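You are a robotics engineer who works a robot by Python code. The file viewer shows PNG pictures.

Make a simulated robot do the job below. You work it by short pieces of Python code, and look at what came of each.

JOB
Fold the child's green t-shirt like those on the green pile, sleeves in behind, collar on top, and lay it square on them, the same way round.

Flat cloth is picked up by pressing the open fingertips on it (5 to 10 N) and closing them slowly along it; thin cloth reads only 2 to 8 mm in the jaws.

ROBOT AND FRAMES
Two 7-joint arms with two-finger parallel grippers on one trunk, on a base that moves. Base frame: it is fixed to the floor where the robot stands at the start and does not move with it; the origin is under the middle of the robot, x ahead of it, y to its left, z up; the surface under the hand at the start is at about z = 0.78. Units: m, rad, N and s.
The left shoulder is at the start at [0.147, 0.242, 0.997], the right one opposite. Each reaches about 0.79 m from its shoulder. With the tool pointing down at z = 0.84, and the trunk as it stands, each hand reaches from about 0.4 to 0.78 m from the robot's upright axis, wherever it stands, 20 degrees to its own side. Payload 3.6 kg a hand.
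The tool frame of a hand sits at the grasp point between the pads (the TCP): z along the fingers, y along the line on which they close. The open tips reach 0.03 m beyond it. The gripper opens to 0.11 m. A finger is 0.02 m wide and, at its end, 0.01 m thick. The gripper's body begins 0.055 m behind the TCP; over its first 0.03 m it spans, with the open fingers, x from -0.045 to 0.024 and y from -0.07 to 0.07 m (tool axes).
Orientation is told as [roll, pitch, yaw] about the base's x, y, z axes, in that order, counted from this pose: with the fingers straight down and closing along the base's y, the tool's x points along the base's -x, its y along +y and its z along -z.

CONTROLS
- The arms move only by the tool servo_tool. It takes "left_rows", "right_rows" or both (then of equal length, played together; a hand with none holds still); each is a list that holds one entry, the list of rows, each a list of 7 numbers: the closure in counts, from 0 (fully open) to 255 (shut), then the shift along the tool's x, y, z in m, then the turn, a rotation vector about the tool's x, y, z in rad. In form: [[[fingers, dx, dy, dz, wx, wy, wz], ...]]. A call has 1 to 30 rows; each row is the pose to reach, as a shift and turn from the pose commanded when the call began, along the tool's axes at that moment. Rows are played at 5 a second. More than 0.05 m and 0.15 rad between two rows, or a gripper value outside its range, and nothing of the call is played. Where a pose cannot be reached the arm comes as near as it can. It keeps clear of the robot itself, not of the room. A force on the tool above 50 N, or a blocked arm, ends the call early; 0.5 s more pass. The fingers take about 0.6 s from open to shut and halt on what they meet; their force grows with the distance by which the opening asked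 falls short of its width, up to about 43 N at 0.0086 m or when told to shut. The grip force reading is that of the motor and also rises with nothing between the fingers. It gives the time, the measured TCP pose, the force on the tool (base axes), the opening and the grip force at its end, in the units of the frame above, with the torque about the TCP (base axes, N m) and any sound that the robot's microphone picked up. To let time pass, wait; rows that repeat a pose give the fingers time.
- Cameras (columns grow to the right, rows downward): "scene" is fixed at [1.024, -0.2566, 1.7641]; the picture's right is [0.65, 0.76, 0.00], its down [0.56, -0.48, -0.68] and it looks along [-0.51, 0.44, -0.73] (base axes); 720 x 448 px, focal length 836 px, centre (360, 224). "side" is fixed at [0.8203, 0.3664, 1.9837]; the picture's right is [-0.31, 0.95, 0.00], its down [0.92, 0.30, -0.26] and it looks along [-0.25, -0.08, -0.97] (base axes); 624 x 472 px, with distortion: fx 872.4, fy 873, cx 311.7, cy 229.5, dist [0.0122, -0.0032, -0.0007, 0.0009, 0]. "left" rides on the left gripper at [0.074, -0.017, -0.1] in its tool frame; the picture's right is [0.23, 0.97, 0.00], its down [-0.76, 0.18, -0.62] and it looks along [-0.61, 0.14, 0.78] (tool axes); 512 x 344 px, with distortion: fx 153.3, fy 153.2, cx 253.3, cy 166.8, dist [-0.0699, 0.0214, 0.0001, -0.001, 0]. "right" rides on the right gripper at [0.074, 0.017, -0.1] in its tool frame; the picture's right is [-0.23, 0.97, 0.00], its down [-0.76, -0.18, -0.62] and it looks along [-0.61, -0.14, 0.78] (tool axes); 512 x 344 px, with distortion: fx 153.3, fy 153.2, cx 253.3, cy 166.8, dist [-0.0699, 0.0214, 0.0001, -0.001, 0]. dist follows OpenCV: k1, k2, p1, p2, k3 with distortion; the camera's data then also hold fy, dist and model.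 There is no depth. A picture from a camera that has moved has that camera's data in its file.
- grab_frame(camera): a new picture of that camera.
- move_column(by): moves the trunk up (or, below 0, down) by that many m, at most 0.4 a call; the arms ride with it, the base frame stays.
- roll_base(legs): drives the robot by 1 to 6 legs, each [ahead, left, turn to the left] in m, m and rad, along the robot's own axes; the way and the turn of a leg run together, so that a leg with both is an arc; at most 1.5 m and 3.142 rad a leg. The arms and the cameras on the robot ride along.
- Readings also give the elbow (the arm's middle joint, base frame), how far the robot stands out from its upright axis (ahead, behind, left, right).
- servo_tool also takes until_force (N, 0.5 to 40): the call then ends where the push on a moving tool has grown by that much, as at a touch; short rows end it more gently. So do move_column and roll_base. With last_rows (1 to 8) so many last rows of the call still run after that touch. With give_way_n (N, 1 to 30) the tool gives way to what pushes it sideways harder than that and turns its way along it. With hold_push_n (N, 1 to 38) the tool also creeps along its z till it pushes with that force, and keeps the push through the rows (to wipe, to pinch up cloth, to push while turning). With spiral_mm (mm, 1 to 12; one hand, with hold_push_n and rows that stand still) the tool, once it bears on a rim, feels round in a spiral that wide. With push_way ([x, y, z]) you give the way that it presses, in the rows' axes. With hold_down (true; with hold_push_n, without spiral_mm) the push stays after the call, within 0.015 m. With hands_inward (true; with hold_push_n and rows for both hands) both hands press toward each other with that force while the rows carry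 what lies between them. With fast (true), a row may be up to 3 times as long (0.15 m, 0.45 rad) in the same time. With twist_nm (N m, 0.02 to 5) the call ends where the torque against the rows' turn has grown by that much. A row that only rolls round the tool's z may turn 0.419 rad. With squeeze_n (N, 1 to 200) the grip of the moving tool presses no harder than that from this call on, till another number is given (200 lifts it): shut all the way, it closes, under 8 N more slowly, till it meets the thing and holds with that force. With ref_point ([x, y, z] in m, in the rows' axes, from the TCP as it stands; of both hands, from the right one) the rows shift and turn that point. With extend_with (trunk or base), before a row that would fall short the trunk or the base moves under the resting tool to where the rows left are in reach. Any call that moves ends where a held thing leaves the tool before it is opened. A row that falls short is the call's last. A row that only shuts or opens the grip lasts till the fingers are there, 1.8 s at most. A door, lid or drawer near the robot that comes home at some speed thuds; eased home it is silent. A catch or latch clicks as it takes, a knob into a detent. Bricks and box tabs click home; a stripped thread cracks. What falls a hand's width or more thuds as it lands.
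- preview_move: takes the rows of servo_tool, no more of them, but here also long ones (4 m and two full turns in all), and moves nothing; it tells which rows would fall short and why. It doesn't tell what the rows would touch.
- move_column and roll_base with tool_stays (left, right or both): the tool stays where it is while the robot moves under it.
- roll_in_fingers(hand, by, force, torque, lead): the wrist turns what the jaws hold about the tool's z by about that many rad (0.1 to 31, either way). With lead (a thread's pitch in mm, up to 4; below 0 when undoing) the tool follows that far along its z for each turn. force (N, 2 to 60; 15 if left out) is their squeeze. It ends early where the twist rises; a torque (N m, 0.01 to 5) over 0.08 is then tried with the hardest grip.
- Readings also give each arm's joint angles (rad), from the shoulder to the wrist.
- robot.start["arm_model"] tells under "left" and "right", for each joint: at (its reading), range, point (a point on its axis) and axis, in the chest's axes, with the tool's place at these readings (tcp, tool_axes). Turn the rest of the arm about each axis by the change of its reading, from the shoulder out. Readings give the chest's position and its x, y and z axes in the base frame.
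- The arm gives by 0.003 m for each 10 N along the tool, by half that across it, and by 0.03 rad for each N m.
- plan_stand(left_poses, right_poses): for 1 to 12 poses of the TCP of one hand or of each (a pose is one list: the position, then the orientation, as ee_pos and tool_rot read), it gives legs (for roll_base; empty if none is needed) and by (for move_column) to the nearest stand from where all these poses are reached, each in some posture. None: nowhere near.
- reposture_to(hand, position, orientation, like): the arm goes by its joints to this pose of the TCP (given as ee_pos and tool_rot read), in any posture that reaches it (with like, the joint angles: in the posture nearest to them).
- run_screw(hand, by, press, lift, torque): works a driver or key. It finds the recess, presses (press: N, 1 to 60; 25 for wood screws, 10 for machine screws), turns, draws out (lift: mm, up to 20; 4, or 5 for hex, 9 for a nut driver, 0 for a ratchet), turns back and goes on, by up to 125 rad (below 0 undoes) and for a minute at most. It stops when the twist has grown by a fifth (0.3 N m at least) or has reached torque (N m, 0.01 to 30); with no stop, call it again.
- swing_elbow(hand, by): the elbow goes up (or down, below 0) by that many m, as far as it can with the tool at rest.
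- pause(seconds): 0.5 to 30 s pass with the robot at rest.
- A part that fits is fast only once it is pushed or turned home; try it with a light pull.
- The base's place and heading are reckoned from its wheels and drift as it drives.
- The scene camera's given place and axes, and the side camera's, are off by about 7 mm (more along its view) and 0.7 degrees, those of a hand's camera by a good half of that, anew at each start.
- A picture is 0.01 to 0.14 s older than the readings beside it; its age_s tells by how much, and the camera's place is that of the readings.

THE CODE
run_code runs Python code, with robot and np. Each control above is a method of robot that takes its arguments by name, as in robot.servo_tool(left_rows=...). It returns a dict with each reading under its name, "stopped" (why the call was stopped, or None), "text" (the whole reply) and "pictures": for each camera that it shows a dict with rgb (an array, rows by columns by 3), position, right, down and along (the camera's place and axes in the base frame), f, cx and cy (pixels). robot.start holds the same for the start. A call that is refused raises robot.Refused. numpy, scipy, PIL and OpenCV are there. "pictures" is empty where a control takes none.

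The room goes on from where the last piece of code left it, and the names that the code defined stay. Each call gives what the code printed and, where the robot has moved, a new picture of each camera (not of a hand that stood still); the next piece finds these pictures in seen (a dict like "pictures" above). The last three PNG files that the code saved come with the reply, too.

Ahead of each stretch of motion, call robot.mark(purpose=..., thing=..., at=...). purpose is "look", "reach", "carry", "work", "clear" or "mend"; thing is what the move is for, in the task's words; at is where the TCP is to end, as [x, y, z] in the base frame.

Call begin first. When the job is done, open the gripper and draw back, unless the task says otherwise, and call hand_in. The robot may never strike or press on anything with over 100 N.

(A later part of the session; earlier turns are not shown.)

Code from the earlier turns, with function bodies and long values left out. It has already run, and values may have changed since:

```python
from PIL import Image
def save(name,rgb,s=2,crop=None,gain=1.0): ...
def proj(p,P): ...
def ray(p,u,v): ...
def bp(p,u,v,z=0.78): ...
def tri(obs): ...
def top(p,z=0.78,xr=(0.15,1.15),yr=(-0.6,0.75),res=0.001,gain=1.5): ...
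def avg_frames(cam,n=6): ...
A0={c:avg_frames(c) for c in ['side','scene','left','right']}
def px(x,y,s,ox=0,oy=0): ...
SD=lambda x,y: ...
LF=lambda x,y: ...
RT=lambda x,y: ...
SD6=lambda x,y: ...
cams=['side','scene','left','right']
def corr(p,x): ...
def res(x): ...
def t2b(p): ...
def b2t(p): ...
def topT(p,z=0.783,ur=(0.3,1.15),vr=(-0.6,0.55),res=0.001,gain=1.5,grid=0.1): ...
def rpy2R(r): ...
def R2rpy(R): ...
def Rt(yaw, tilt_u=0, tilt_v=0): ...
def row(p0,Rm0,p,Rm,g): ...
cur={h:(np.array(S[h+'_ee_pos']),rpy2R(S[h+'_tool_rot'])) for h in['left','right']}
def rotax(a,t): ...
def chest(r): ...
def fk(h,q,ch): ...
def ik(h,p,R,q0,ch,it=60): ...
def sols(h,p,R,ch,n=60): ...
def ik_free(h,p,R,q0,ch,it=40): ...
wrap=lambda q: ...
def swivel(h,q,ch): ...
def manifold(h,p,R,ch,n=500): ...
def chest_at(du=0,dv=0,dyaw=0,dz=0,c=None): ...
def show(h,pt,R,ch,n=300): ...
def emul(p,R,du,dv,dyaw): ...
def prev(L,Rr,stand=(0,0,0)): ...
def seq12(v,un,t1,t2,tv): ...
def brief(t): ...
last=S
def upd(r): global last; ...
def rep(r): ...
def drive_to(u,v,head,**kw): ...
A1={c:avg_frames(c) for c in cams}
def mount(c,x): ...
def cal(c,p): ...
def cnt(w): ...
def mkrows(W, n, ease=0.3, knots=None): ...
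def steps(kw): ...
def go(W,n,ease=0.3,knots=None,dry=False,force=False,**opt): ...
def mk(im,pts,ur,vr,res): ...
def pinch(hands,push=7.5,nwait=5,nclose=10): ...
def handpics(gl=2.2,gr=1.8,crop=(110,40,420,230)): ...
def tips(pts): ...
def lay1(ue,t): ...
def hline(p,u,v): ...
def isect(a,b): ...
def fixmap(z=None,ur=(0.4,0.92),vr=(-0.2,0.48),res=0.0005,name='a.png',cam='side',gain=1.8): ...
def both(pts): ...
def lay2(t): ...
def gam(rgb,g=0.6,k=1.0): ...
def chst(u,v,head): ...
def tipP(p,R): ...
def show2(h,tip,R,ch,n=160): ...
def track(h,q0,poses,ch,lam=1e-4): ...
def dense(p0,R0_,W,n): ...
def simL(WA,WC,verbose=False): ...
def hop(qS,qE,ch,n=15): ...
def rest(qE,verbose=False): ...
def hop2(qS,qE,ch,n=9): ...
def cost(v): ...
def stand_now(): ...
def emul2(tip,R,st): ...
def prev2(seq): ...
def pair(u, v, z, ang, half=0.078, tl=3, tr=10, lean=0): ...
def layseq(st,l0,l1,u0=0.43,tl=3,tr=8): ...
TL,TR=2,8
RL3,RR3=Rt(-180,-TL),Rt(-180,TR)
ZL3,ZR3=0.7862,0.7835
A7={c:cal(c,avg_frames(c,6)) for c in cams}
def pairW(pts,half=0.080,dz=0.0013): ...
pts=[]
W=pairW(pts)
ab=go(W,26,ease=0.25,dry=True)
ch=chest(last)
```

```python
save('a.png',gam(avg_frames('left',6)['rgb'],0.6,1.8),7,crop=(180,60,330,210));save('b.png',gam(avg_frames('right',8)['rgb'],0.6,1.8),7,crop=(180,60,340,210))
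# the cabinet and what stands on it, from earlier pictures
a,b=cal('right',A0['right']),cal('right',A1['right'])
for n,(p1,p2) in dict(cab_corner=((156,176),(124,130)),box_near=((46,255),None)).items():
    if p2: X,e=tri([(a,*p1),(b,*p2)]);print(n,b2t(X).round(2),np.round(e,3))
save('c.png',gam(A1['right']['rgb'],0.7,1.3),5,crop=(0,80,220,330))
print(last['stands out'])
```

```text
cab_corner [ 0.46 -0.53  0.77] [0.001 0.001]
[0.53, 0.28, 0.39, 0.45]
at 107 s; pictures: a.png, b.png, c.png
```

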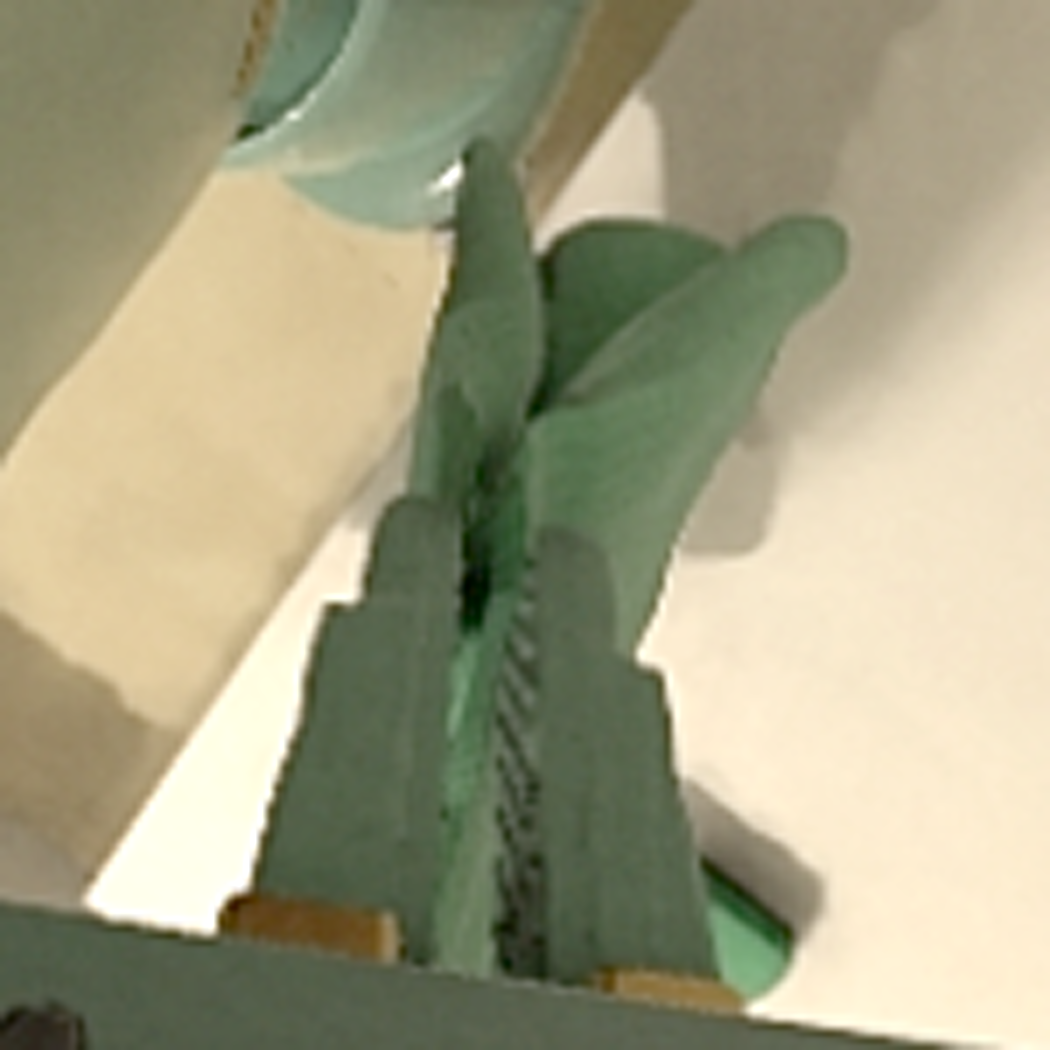

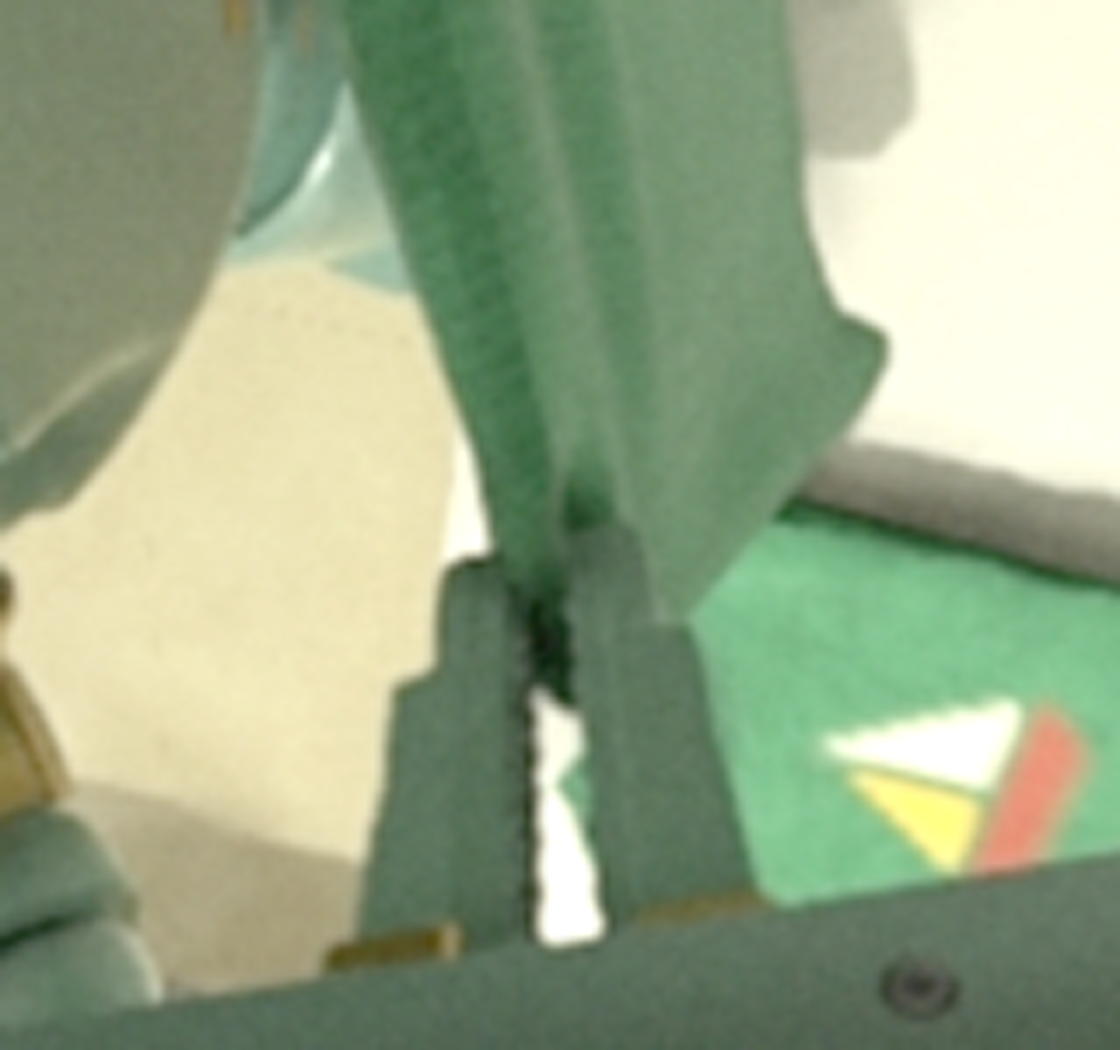

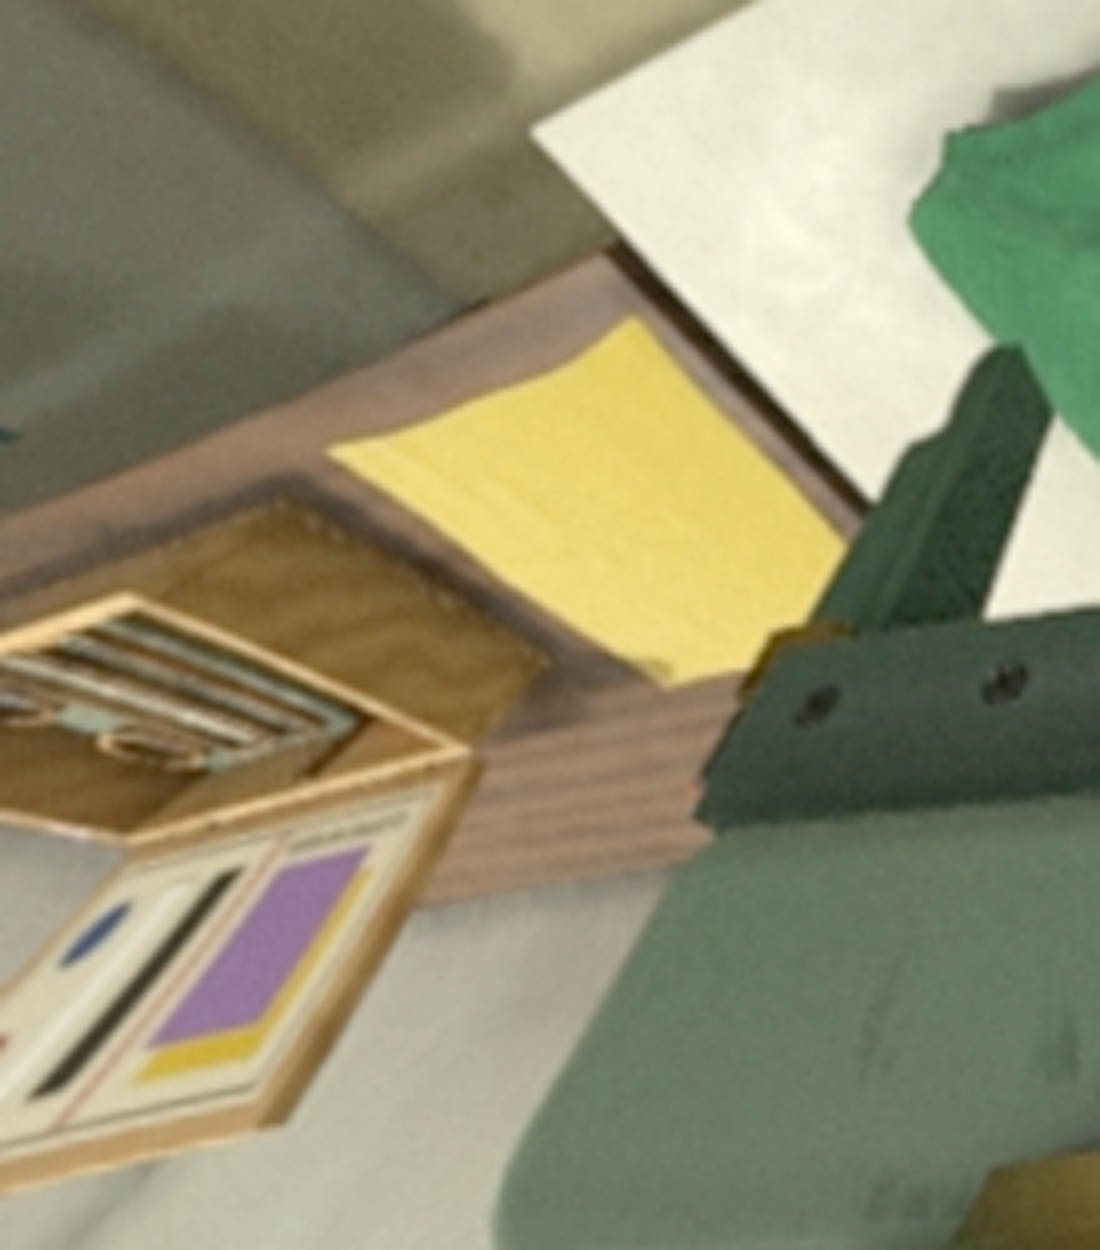

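```python
r=drive_to(0.075,-0.168,-7.0);rep(r);print(stand_now())
```

```text
t 111.5 stopped None
left uvz [ 0.4671 -0.173   1.0977] z [-0.27 -0.05 -0.96] x [-0.06  1.   -0.03] F [ 0.1 -1.   0. ] w 0.0074 g 11.8 q [2.609, 0.37, -1.454, 1.67, -1.389, 2.218, 2.457] elb [0.491 0.111 1.189]
right uvz [ 0.4757 -0.3389  1.0953] z [-0.28  0.12 -0.95] x [-0.01  0.99  0.13] F [-0.1  1.   0. ] w 0.007 g 8.5 q [2.468, 0.55, -1.34, 1.691, -1.691, 2.541, -1.292] elb [ 0.411 -0.593  1.147]
[ 0.07165185 -0.16951396 -6.8618584 ]
at 112 s; pictures: scene, right, left, side
```

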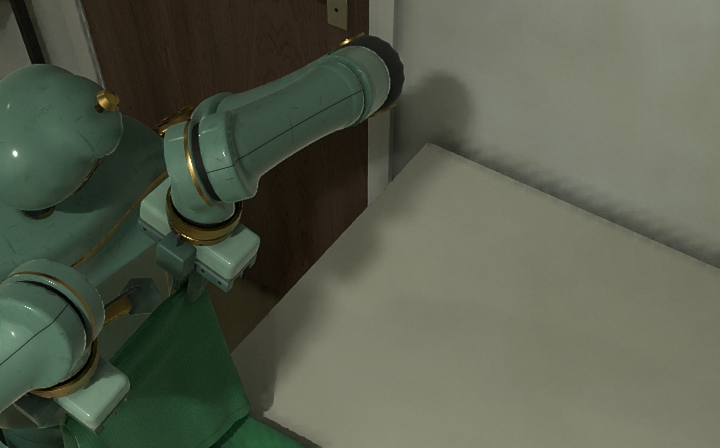

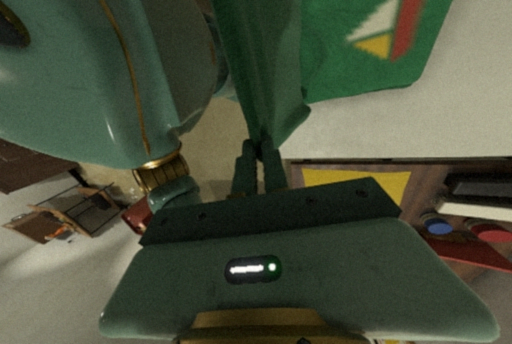

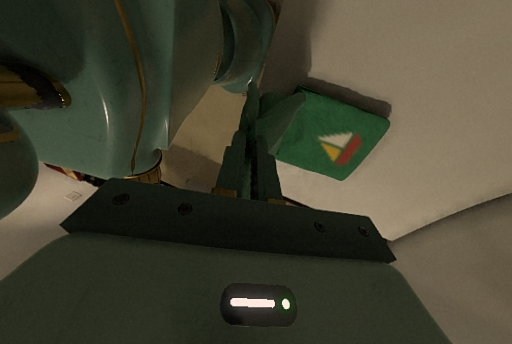

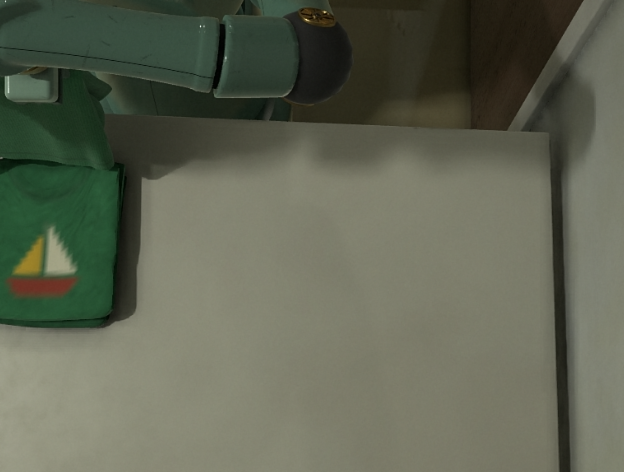

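```python
A8={c:cal(c,seen[c]) for c in cams}
ims=[topT(A8[c],0.815,ur=(0.40,0.78),vr=(-0.40,-0.1),res=0.0006,grid=0.05,gain=1.7) for c in ['side','left','right']]
Image.fromarray(np.hstack(ims)).save('a.png')
save('b.png',gam(A8['scene']['rgb'],0.7,1.6),5,crop=(40,260,340,448))
save('c.png',gam(A8['side']['rgb'],0.7,1.6),7,crop=(0,50,160,200))
for h in cur: print(h,'tip',b2t(cur[h][0]+0.03*cur[h][1][:,2]).round(4))
```

```text
left tip [ 0.459  -0.1746  1.0689]
right tip [ 0.4672 -0.3352  1.0668]
at 112 s; pictures: a.png, b.png, c.png
```

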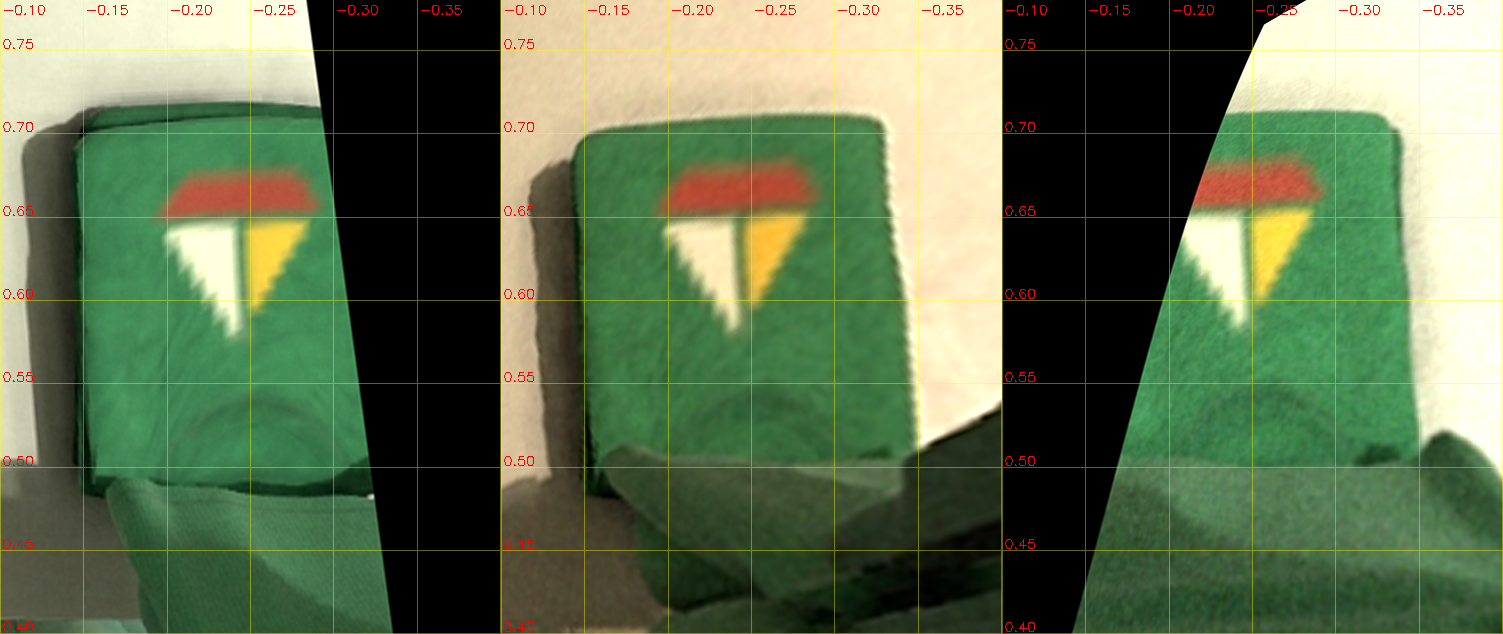

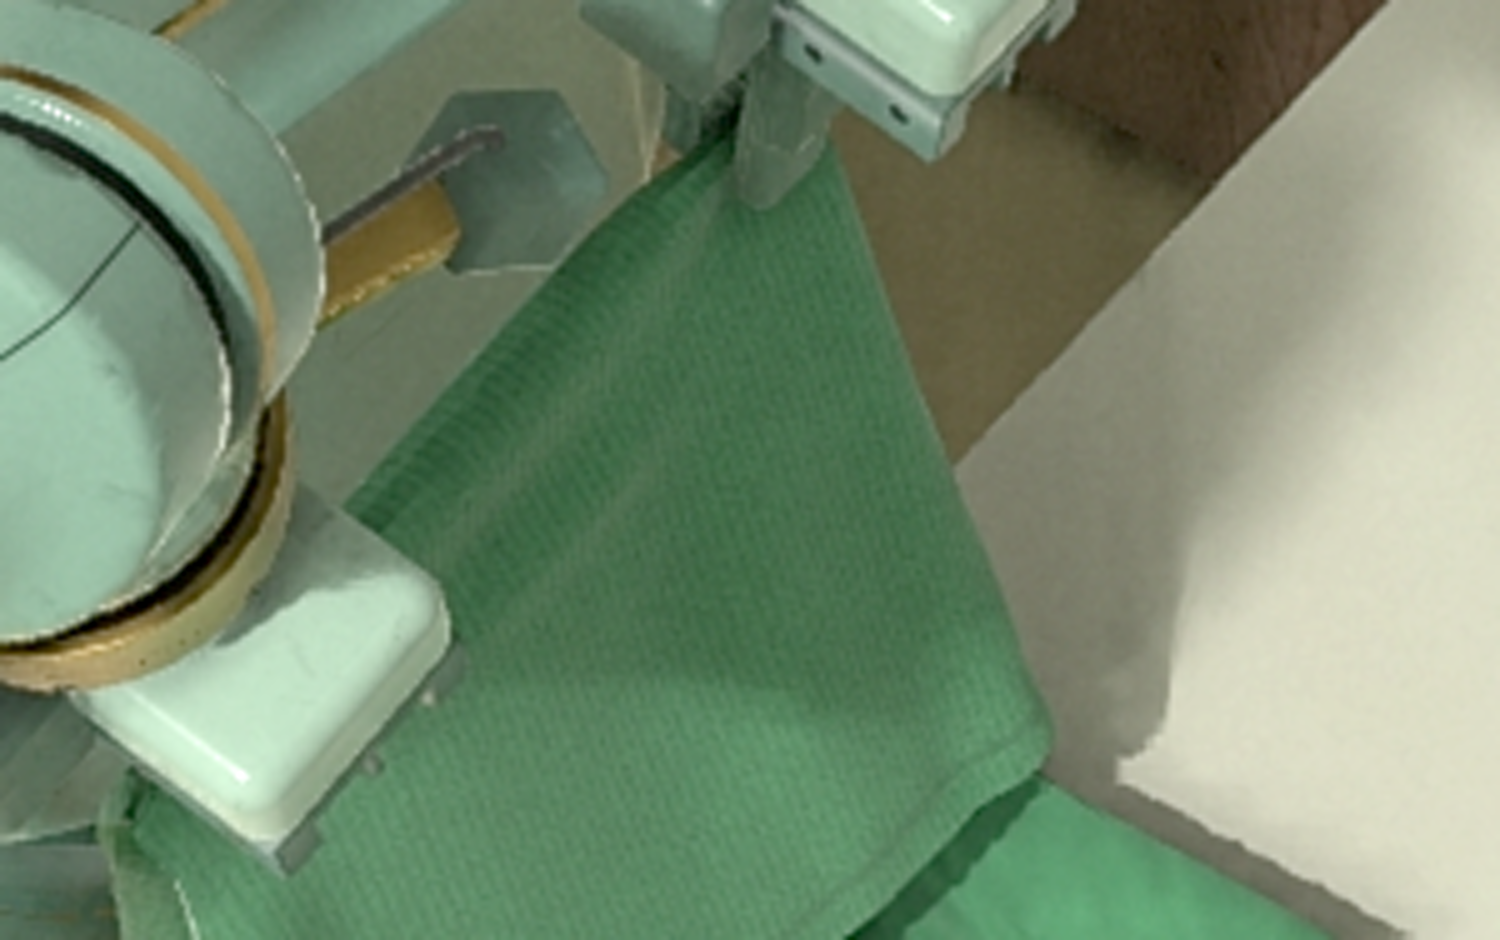

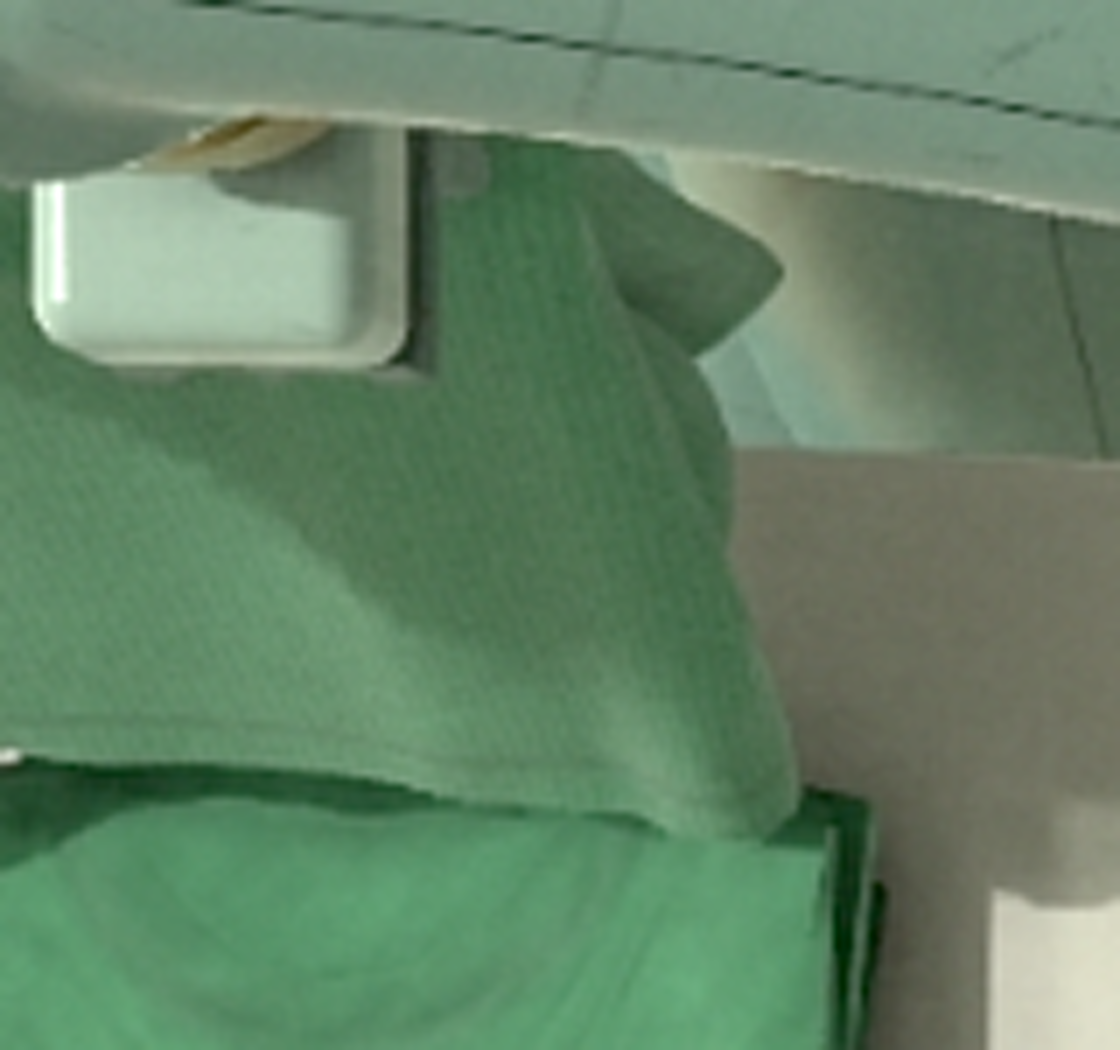

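```python
ZP=0.815;ANG=92.5
vline=lambda u:-0.2455+(u-0.59)*np.tan(np.radians(ANG-90))
def layW(pts): return pairW([(u,vline(u),ZP+h,ANG,l,g) for u,h,l,g in pts],half=0.0792,dz=0.001)
LAY=[(0.46,0.203,-17,255),(0.505,0.191,-18,255),(0.565,0.155,-19,255),(0.63,0.095,-21,255),(0.678,0.042,-22,255),(0.699,0.018,-22,255)]
go(layW([(0.434,0.211,-17,255)]+LAY+[(0.712,0.05,-18,255)]),30,ease=0.1,dry=True)
r=go(layW([(0.442,0.236,-17,255),(0.434,0.211,-17,255)]),8,ease=0.4)
```

```text
[('left_rows', 0.018, 0.027), ('right_rows', 0.018, 0.027)] every row is in reach
[('left_rows', 0.009, 0.007), ('right_rows', 0.009, 0.006)] every row is in reach
t 115.3 stopped None
left uvz [ 0.4394 -0.1711  1.0559] z [-0.29 -0.05 -0.96] x [-0.05  1.   -0.04] F [ 0.2 -0.6 -0.1] w 0.0074 g 12.1 q [2.515, 0.401, -1.401, 1.866, -1.333, 2.054, 2.663] elb [0.505 0.119 1.166]
right uvz [ 0.4465 -0.3347  1.0536] z [-0.29  0.13 -0.95] x [-0.    0.99  0.14] F [-0.6  1.  -0.1] w 0.007 g 9.2 q [2.32, 0.597, -1.222, 1.908, -1.621, 2.402, -1.031] elb [ 0.421 -0.609  1.11 ]
at 115 s; pictures: scene, right, left, side
```

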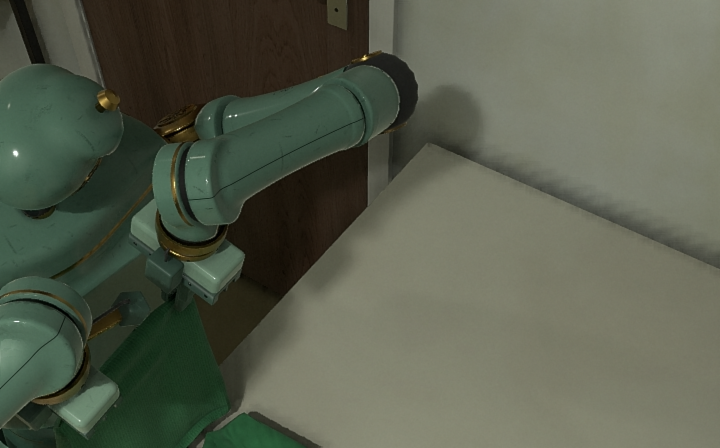

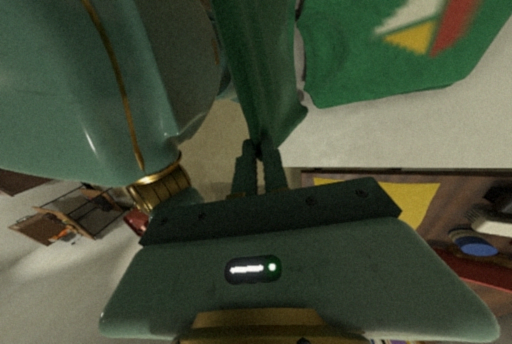

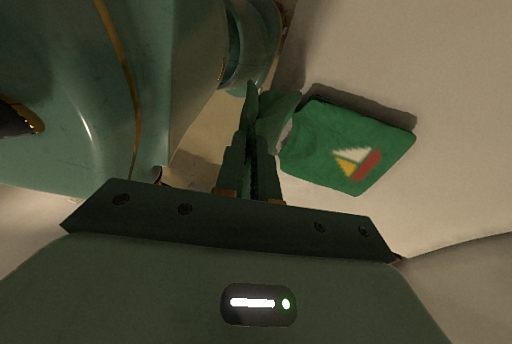

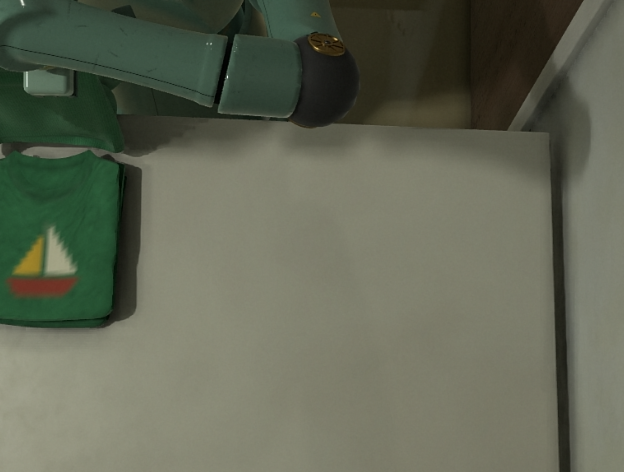

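```python
r=go(layW(LAY),28,ease=0.2)
A9={c:cal(c,avg_frames(c,3)) for c in cams}
ims=[topT(A9[c],0.826,ur=(0.40,0.78),vr=(-0.40,-0.1),res=0.0006,grid=0.05,gain=1.7) for c in ['side','left','right']]
Image.fromarray(np.hstack(ims)).save('a.png')
save('b.png',gam(A9['left']['rgb'],0.7,1.7),4,crop=(60,10,380,220))
save('c.png',gam(A9['right']['rgb'],0.7,1.7),4,crop=(60,0,380,220))
```

```text
[('left_rows', 0.015, 0.006), ('right_rows', 0.015, 0.006)] every row is in reach
t 122.7 stopped None
left uvz [ 0.7064 -0.1598  0.8624] z [-0.37 -0.05 -0.93] x [-0.05  1.   -0.03] F [-0.8 -0.7  2.2] w 0.0076 g 12.7 q [2.147, 0.154, -1.902, 0.888, -1.639, 2.119, 1.702] elb [0.557 0.037 1.055]
right uvz [ 0.7127 -0.3242  0.8584] z [-0.38  0.12 -0.92] x [0.   0.99 0.12] F [-1.1  1.   1.3] w 0.0072 g 9.4 q [2.059, -0.059, -1.89, 0.428, -1.878, 2.395, -2.117] elb [ 0.503 -0.418  1.028]
at 123 s; pictures: scene, right, left, side, a.png, b.png, c.png
```

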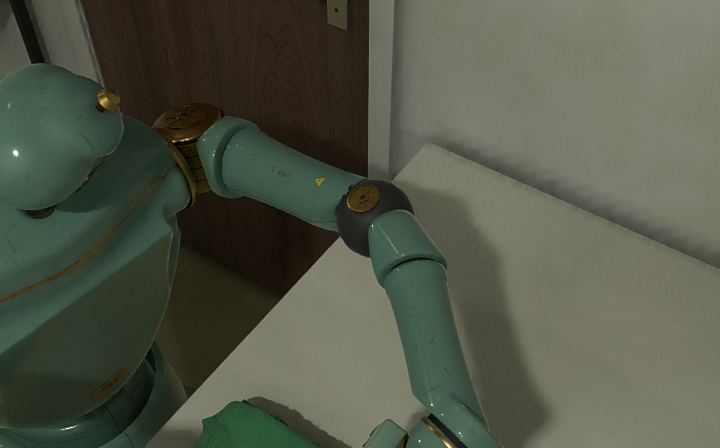

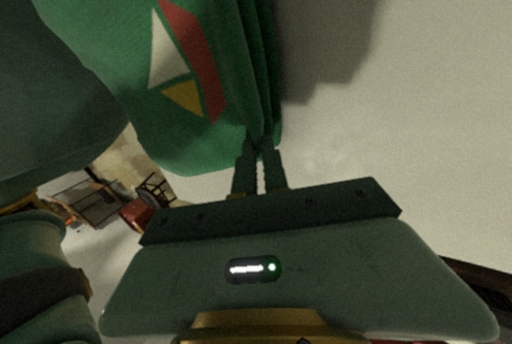

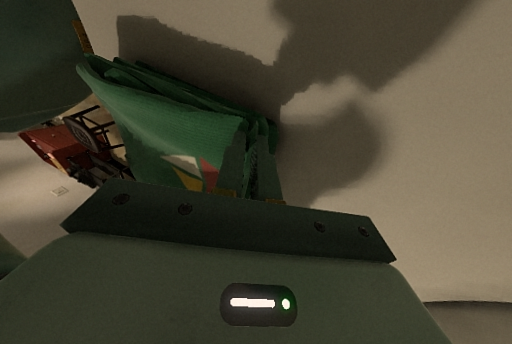

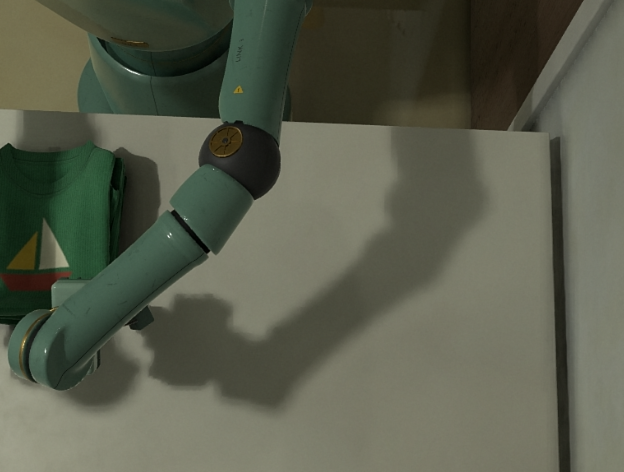

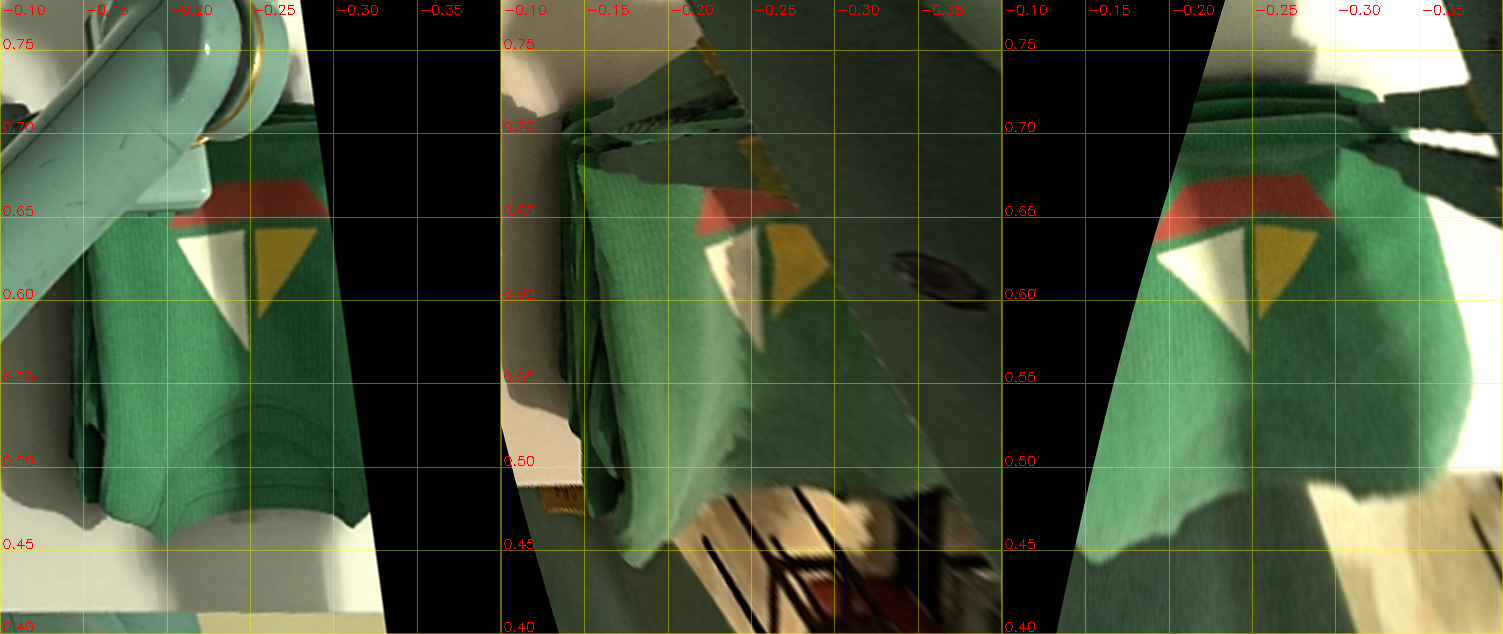

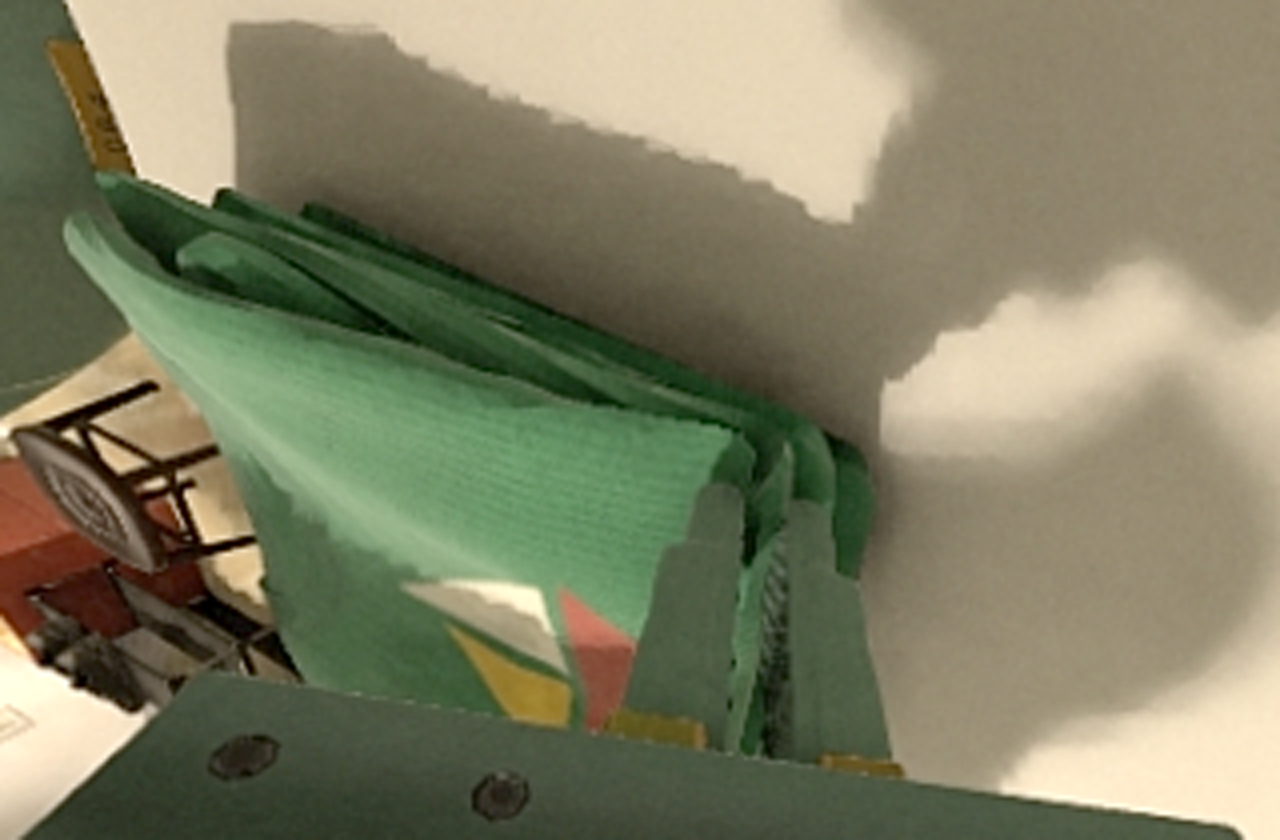

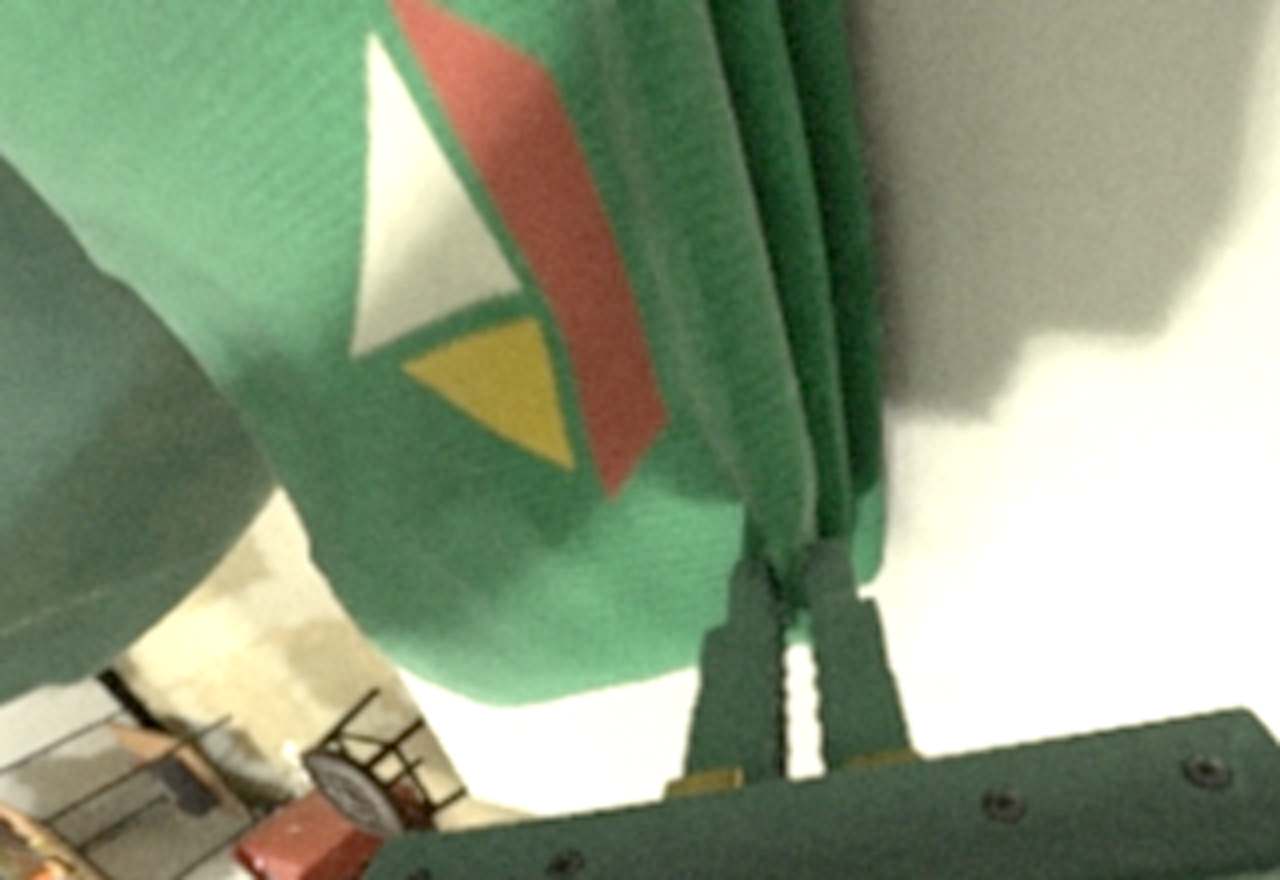

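```python
robot.mark(purpose='clear',thing="folded green t-shirt on the pile",at=list(map(float,t2b([0.60,-0.35,1.02]))))
r=go(layW([(0.701,0.027,-22,255)]),2,ease=0.01)
r=go(layW([(0.702,0.030,-22,cnt(0.032))]),3,ease=0.01)
W=layW([(0.713,0.062,-17,cnt(0.04)),(0.70,0.11,-8,cnt(0.07))])
W['left'].append(([0.60,-0.06,1.02],Rt(-90,0),0)); W['right'].append(([0.60,-0.35,1.02],Rt(-90,0),0))
r=go(W,15,ease=0.25)
A10={c:cal(c,avg_frames(c,5)) for c in cams}
ims=[topT(A10[c],0.832,ur=(0.40,0.78),vr=(-0.40,-0.1),res=0.0006,grid=0.05,gain=1.7) for c in ['side','left','right']]
Image.fromarray(np.hstack(ims)).save('a.png')
save('b.png',gam(A10['left']['rgb'],0.7,1.7),6,crop=(140,40,360,200))
save('c.png',gam(A10['side']['rgb'],0.7,1.5),5,crop=(0,120,190,350))
```

```text
[('left_rows', 0.004, 0.003), ('right_rows', 0.005, 0.004)] every row is in reach
t 123.9 stopped None
left uvz [ 0.7089 -0.1598  0.8697] z [-0.37 -0.05 -0.93] x [-0.05  1.   -0.03] F [ 0.1 -0.4  0.2] w 0.0074 g 12.7 q [2.161, 0.143, -1.909, 0.866, -1.639, 2.142, 1.677] elb [0.556 0.034 1.059]
right uvz [ 0.7166 -0.3238  0.8683] z [-0.38  0.12 -0.92] x [0.01 0.99 0.12] F [-0.5  0.5  0.2] w 0.007 g 8.5 q [2.047, -0.152, -1.895, 0.222, -2.009, 2.545, -2.313] elb [ 0.502 -0.39   1.023]
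[('left_rows', 0.001, 0.002), ('right_rows', 0.001, 0.002)] every row is in reach
t 125.2 stopped None
left uvz [ 0.7098 -0.1598  0.8741] z [-0.37 -0.06 -0.93] x [-0.06  1.   -0.04] F [-0.1 -0.2  0.2] w 0.0314 g 0.1 q [2.164, 0.145, -1.906, 0.855, -1.634, 2.15, 1.67] elb [0.555 0.034 1.06 ]
right uvz [ 0.7167 -0.323   0.8713] z [-0.38  0.13 -0.92] x [0.01 0.99 0.14] F [0.  0.1 0.3] w 0.032 g 0.0 q [2.053, -0.145, -1.887, 0.232, -2.0, 2.541, -2.307] elb [ 0.501 -0.391  1.025]
[('left_rows', 0.023, 0.061), ('right_rows', 0.022, 0.061)] every row is in reach
t 128.8 stopped None
left uvz [ 0.6003 -0.0604  1.0202] z [-0.  0. -1.] x [-0.  1.  0.] F [ 0.3 -0.1  0.1] w 0.1084 g 0.0 q [2.608, 0.661, -1.766, 1.77, -1.723, 2.096, 2.066] elb [0.477 0.197 1.159]
right uvz [ 0.601  -0.3509  1.0199] z [-0. -0. -1.] x [-0.  1. -0.] F [0.1 0.3 0.3] w 0.1082 g 0.0 q [2.522, 0.469, -1.714, 1.564, -1.772, 2.112, -1.325] elb [ 0.421 -0.57   1.157]
at 129 s; pictures: scene, right, left, side, a.png, b.png, c.png
```

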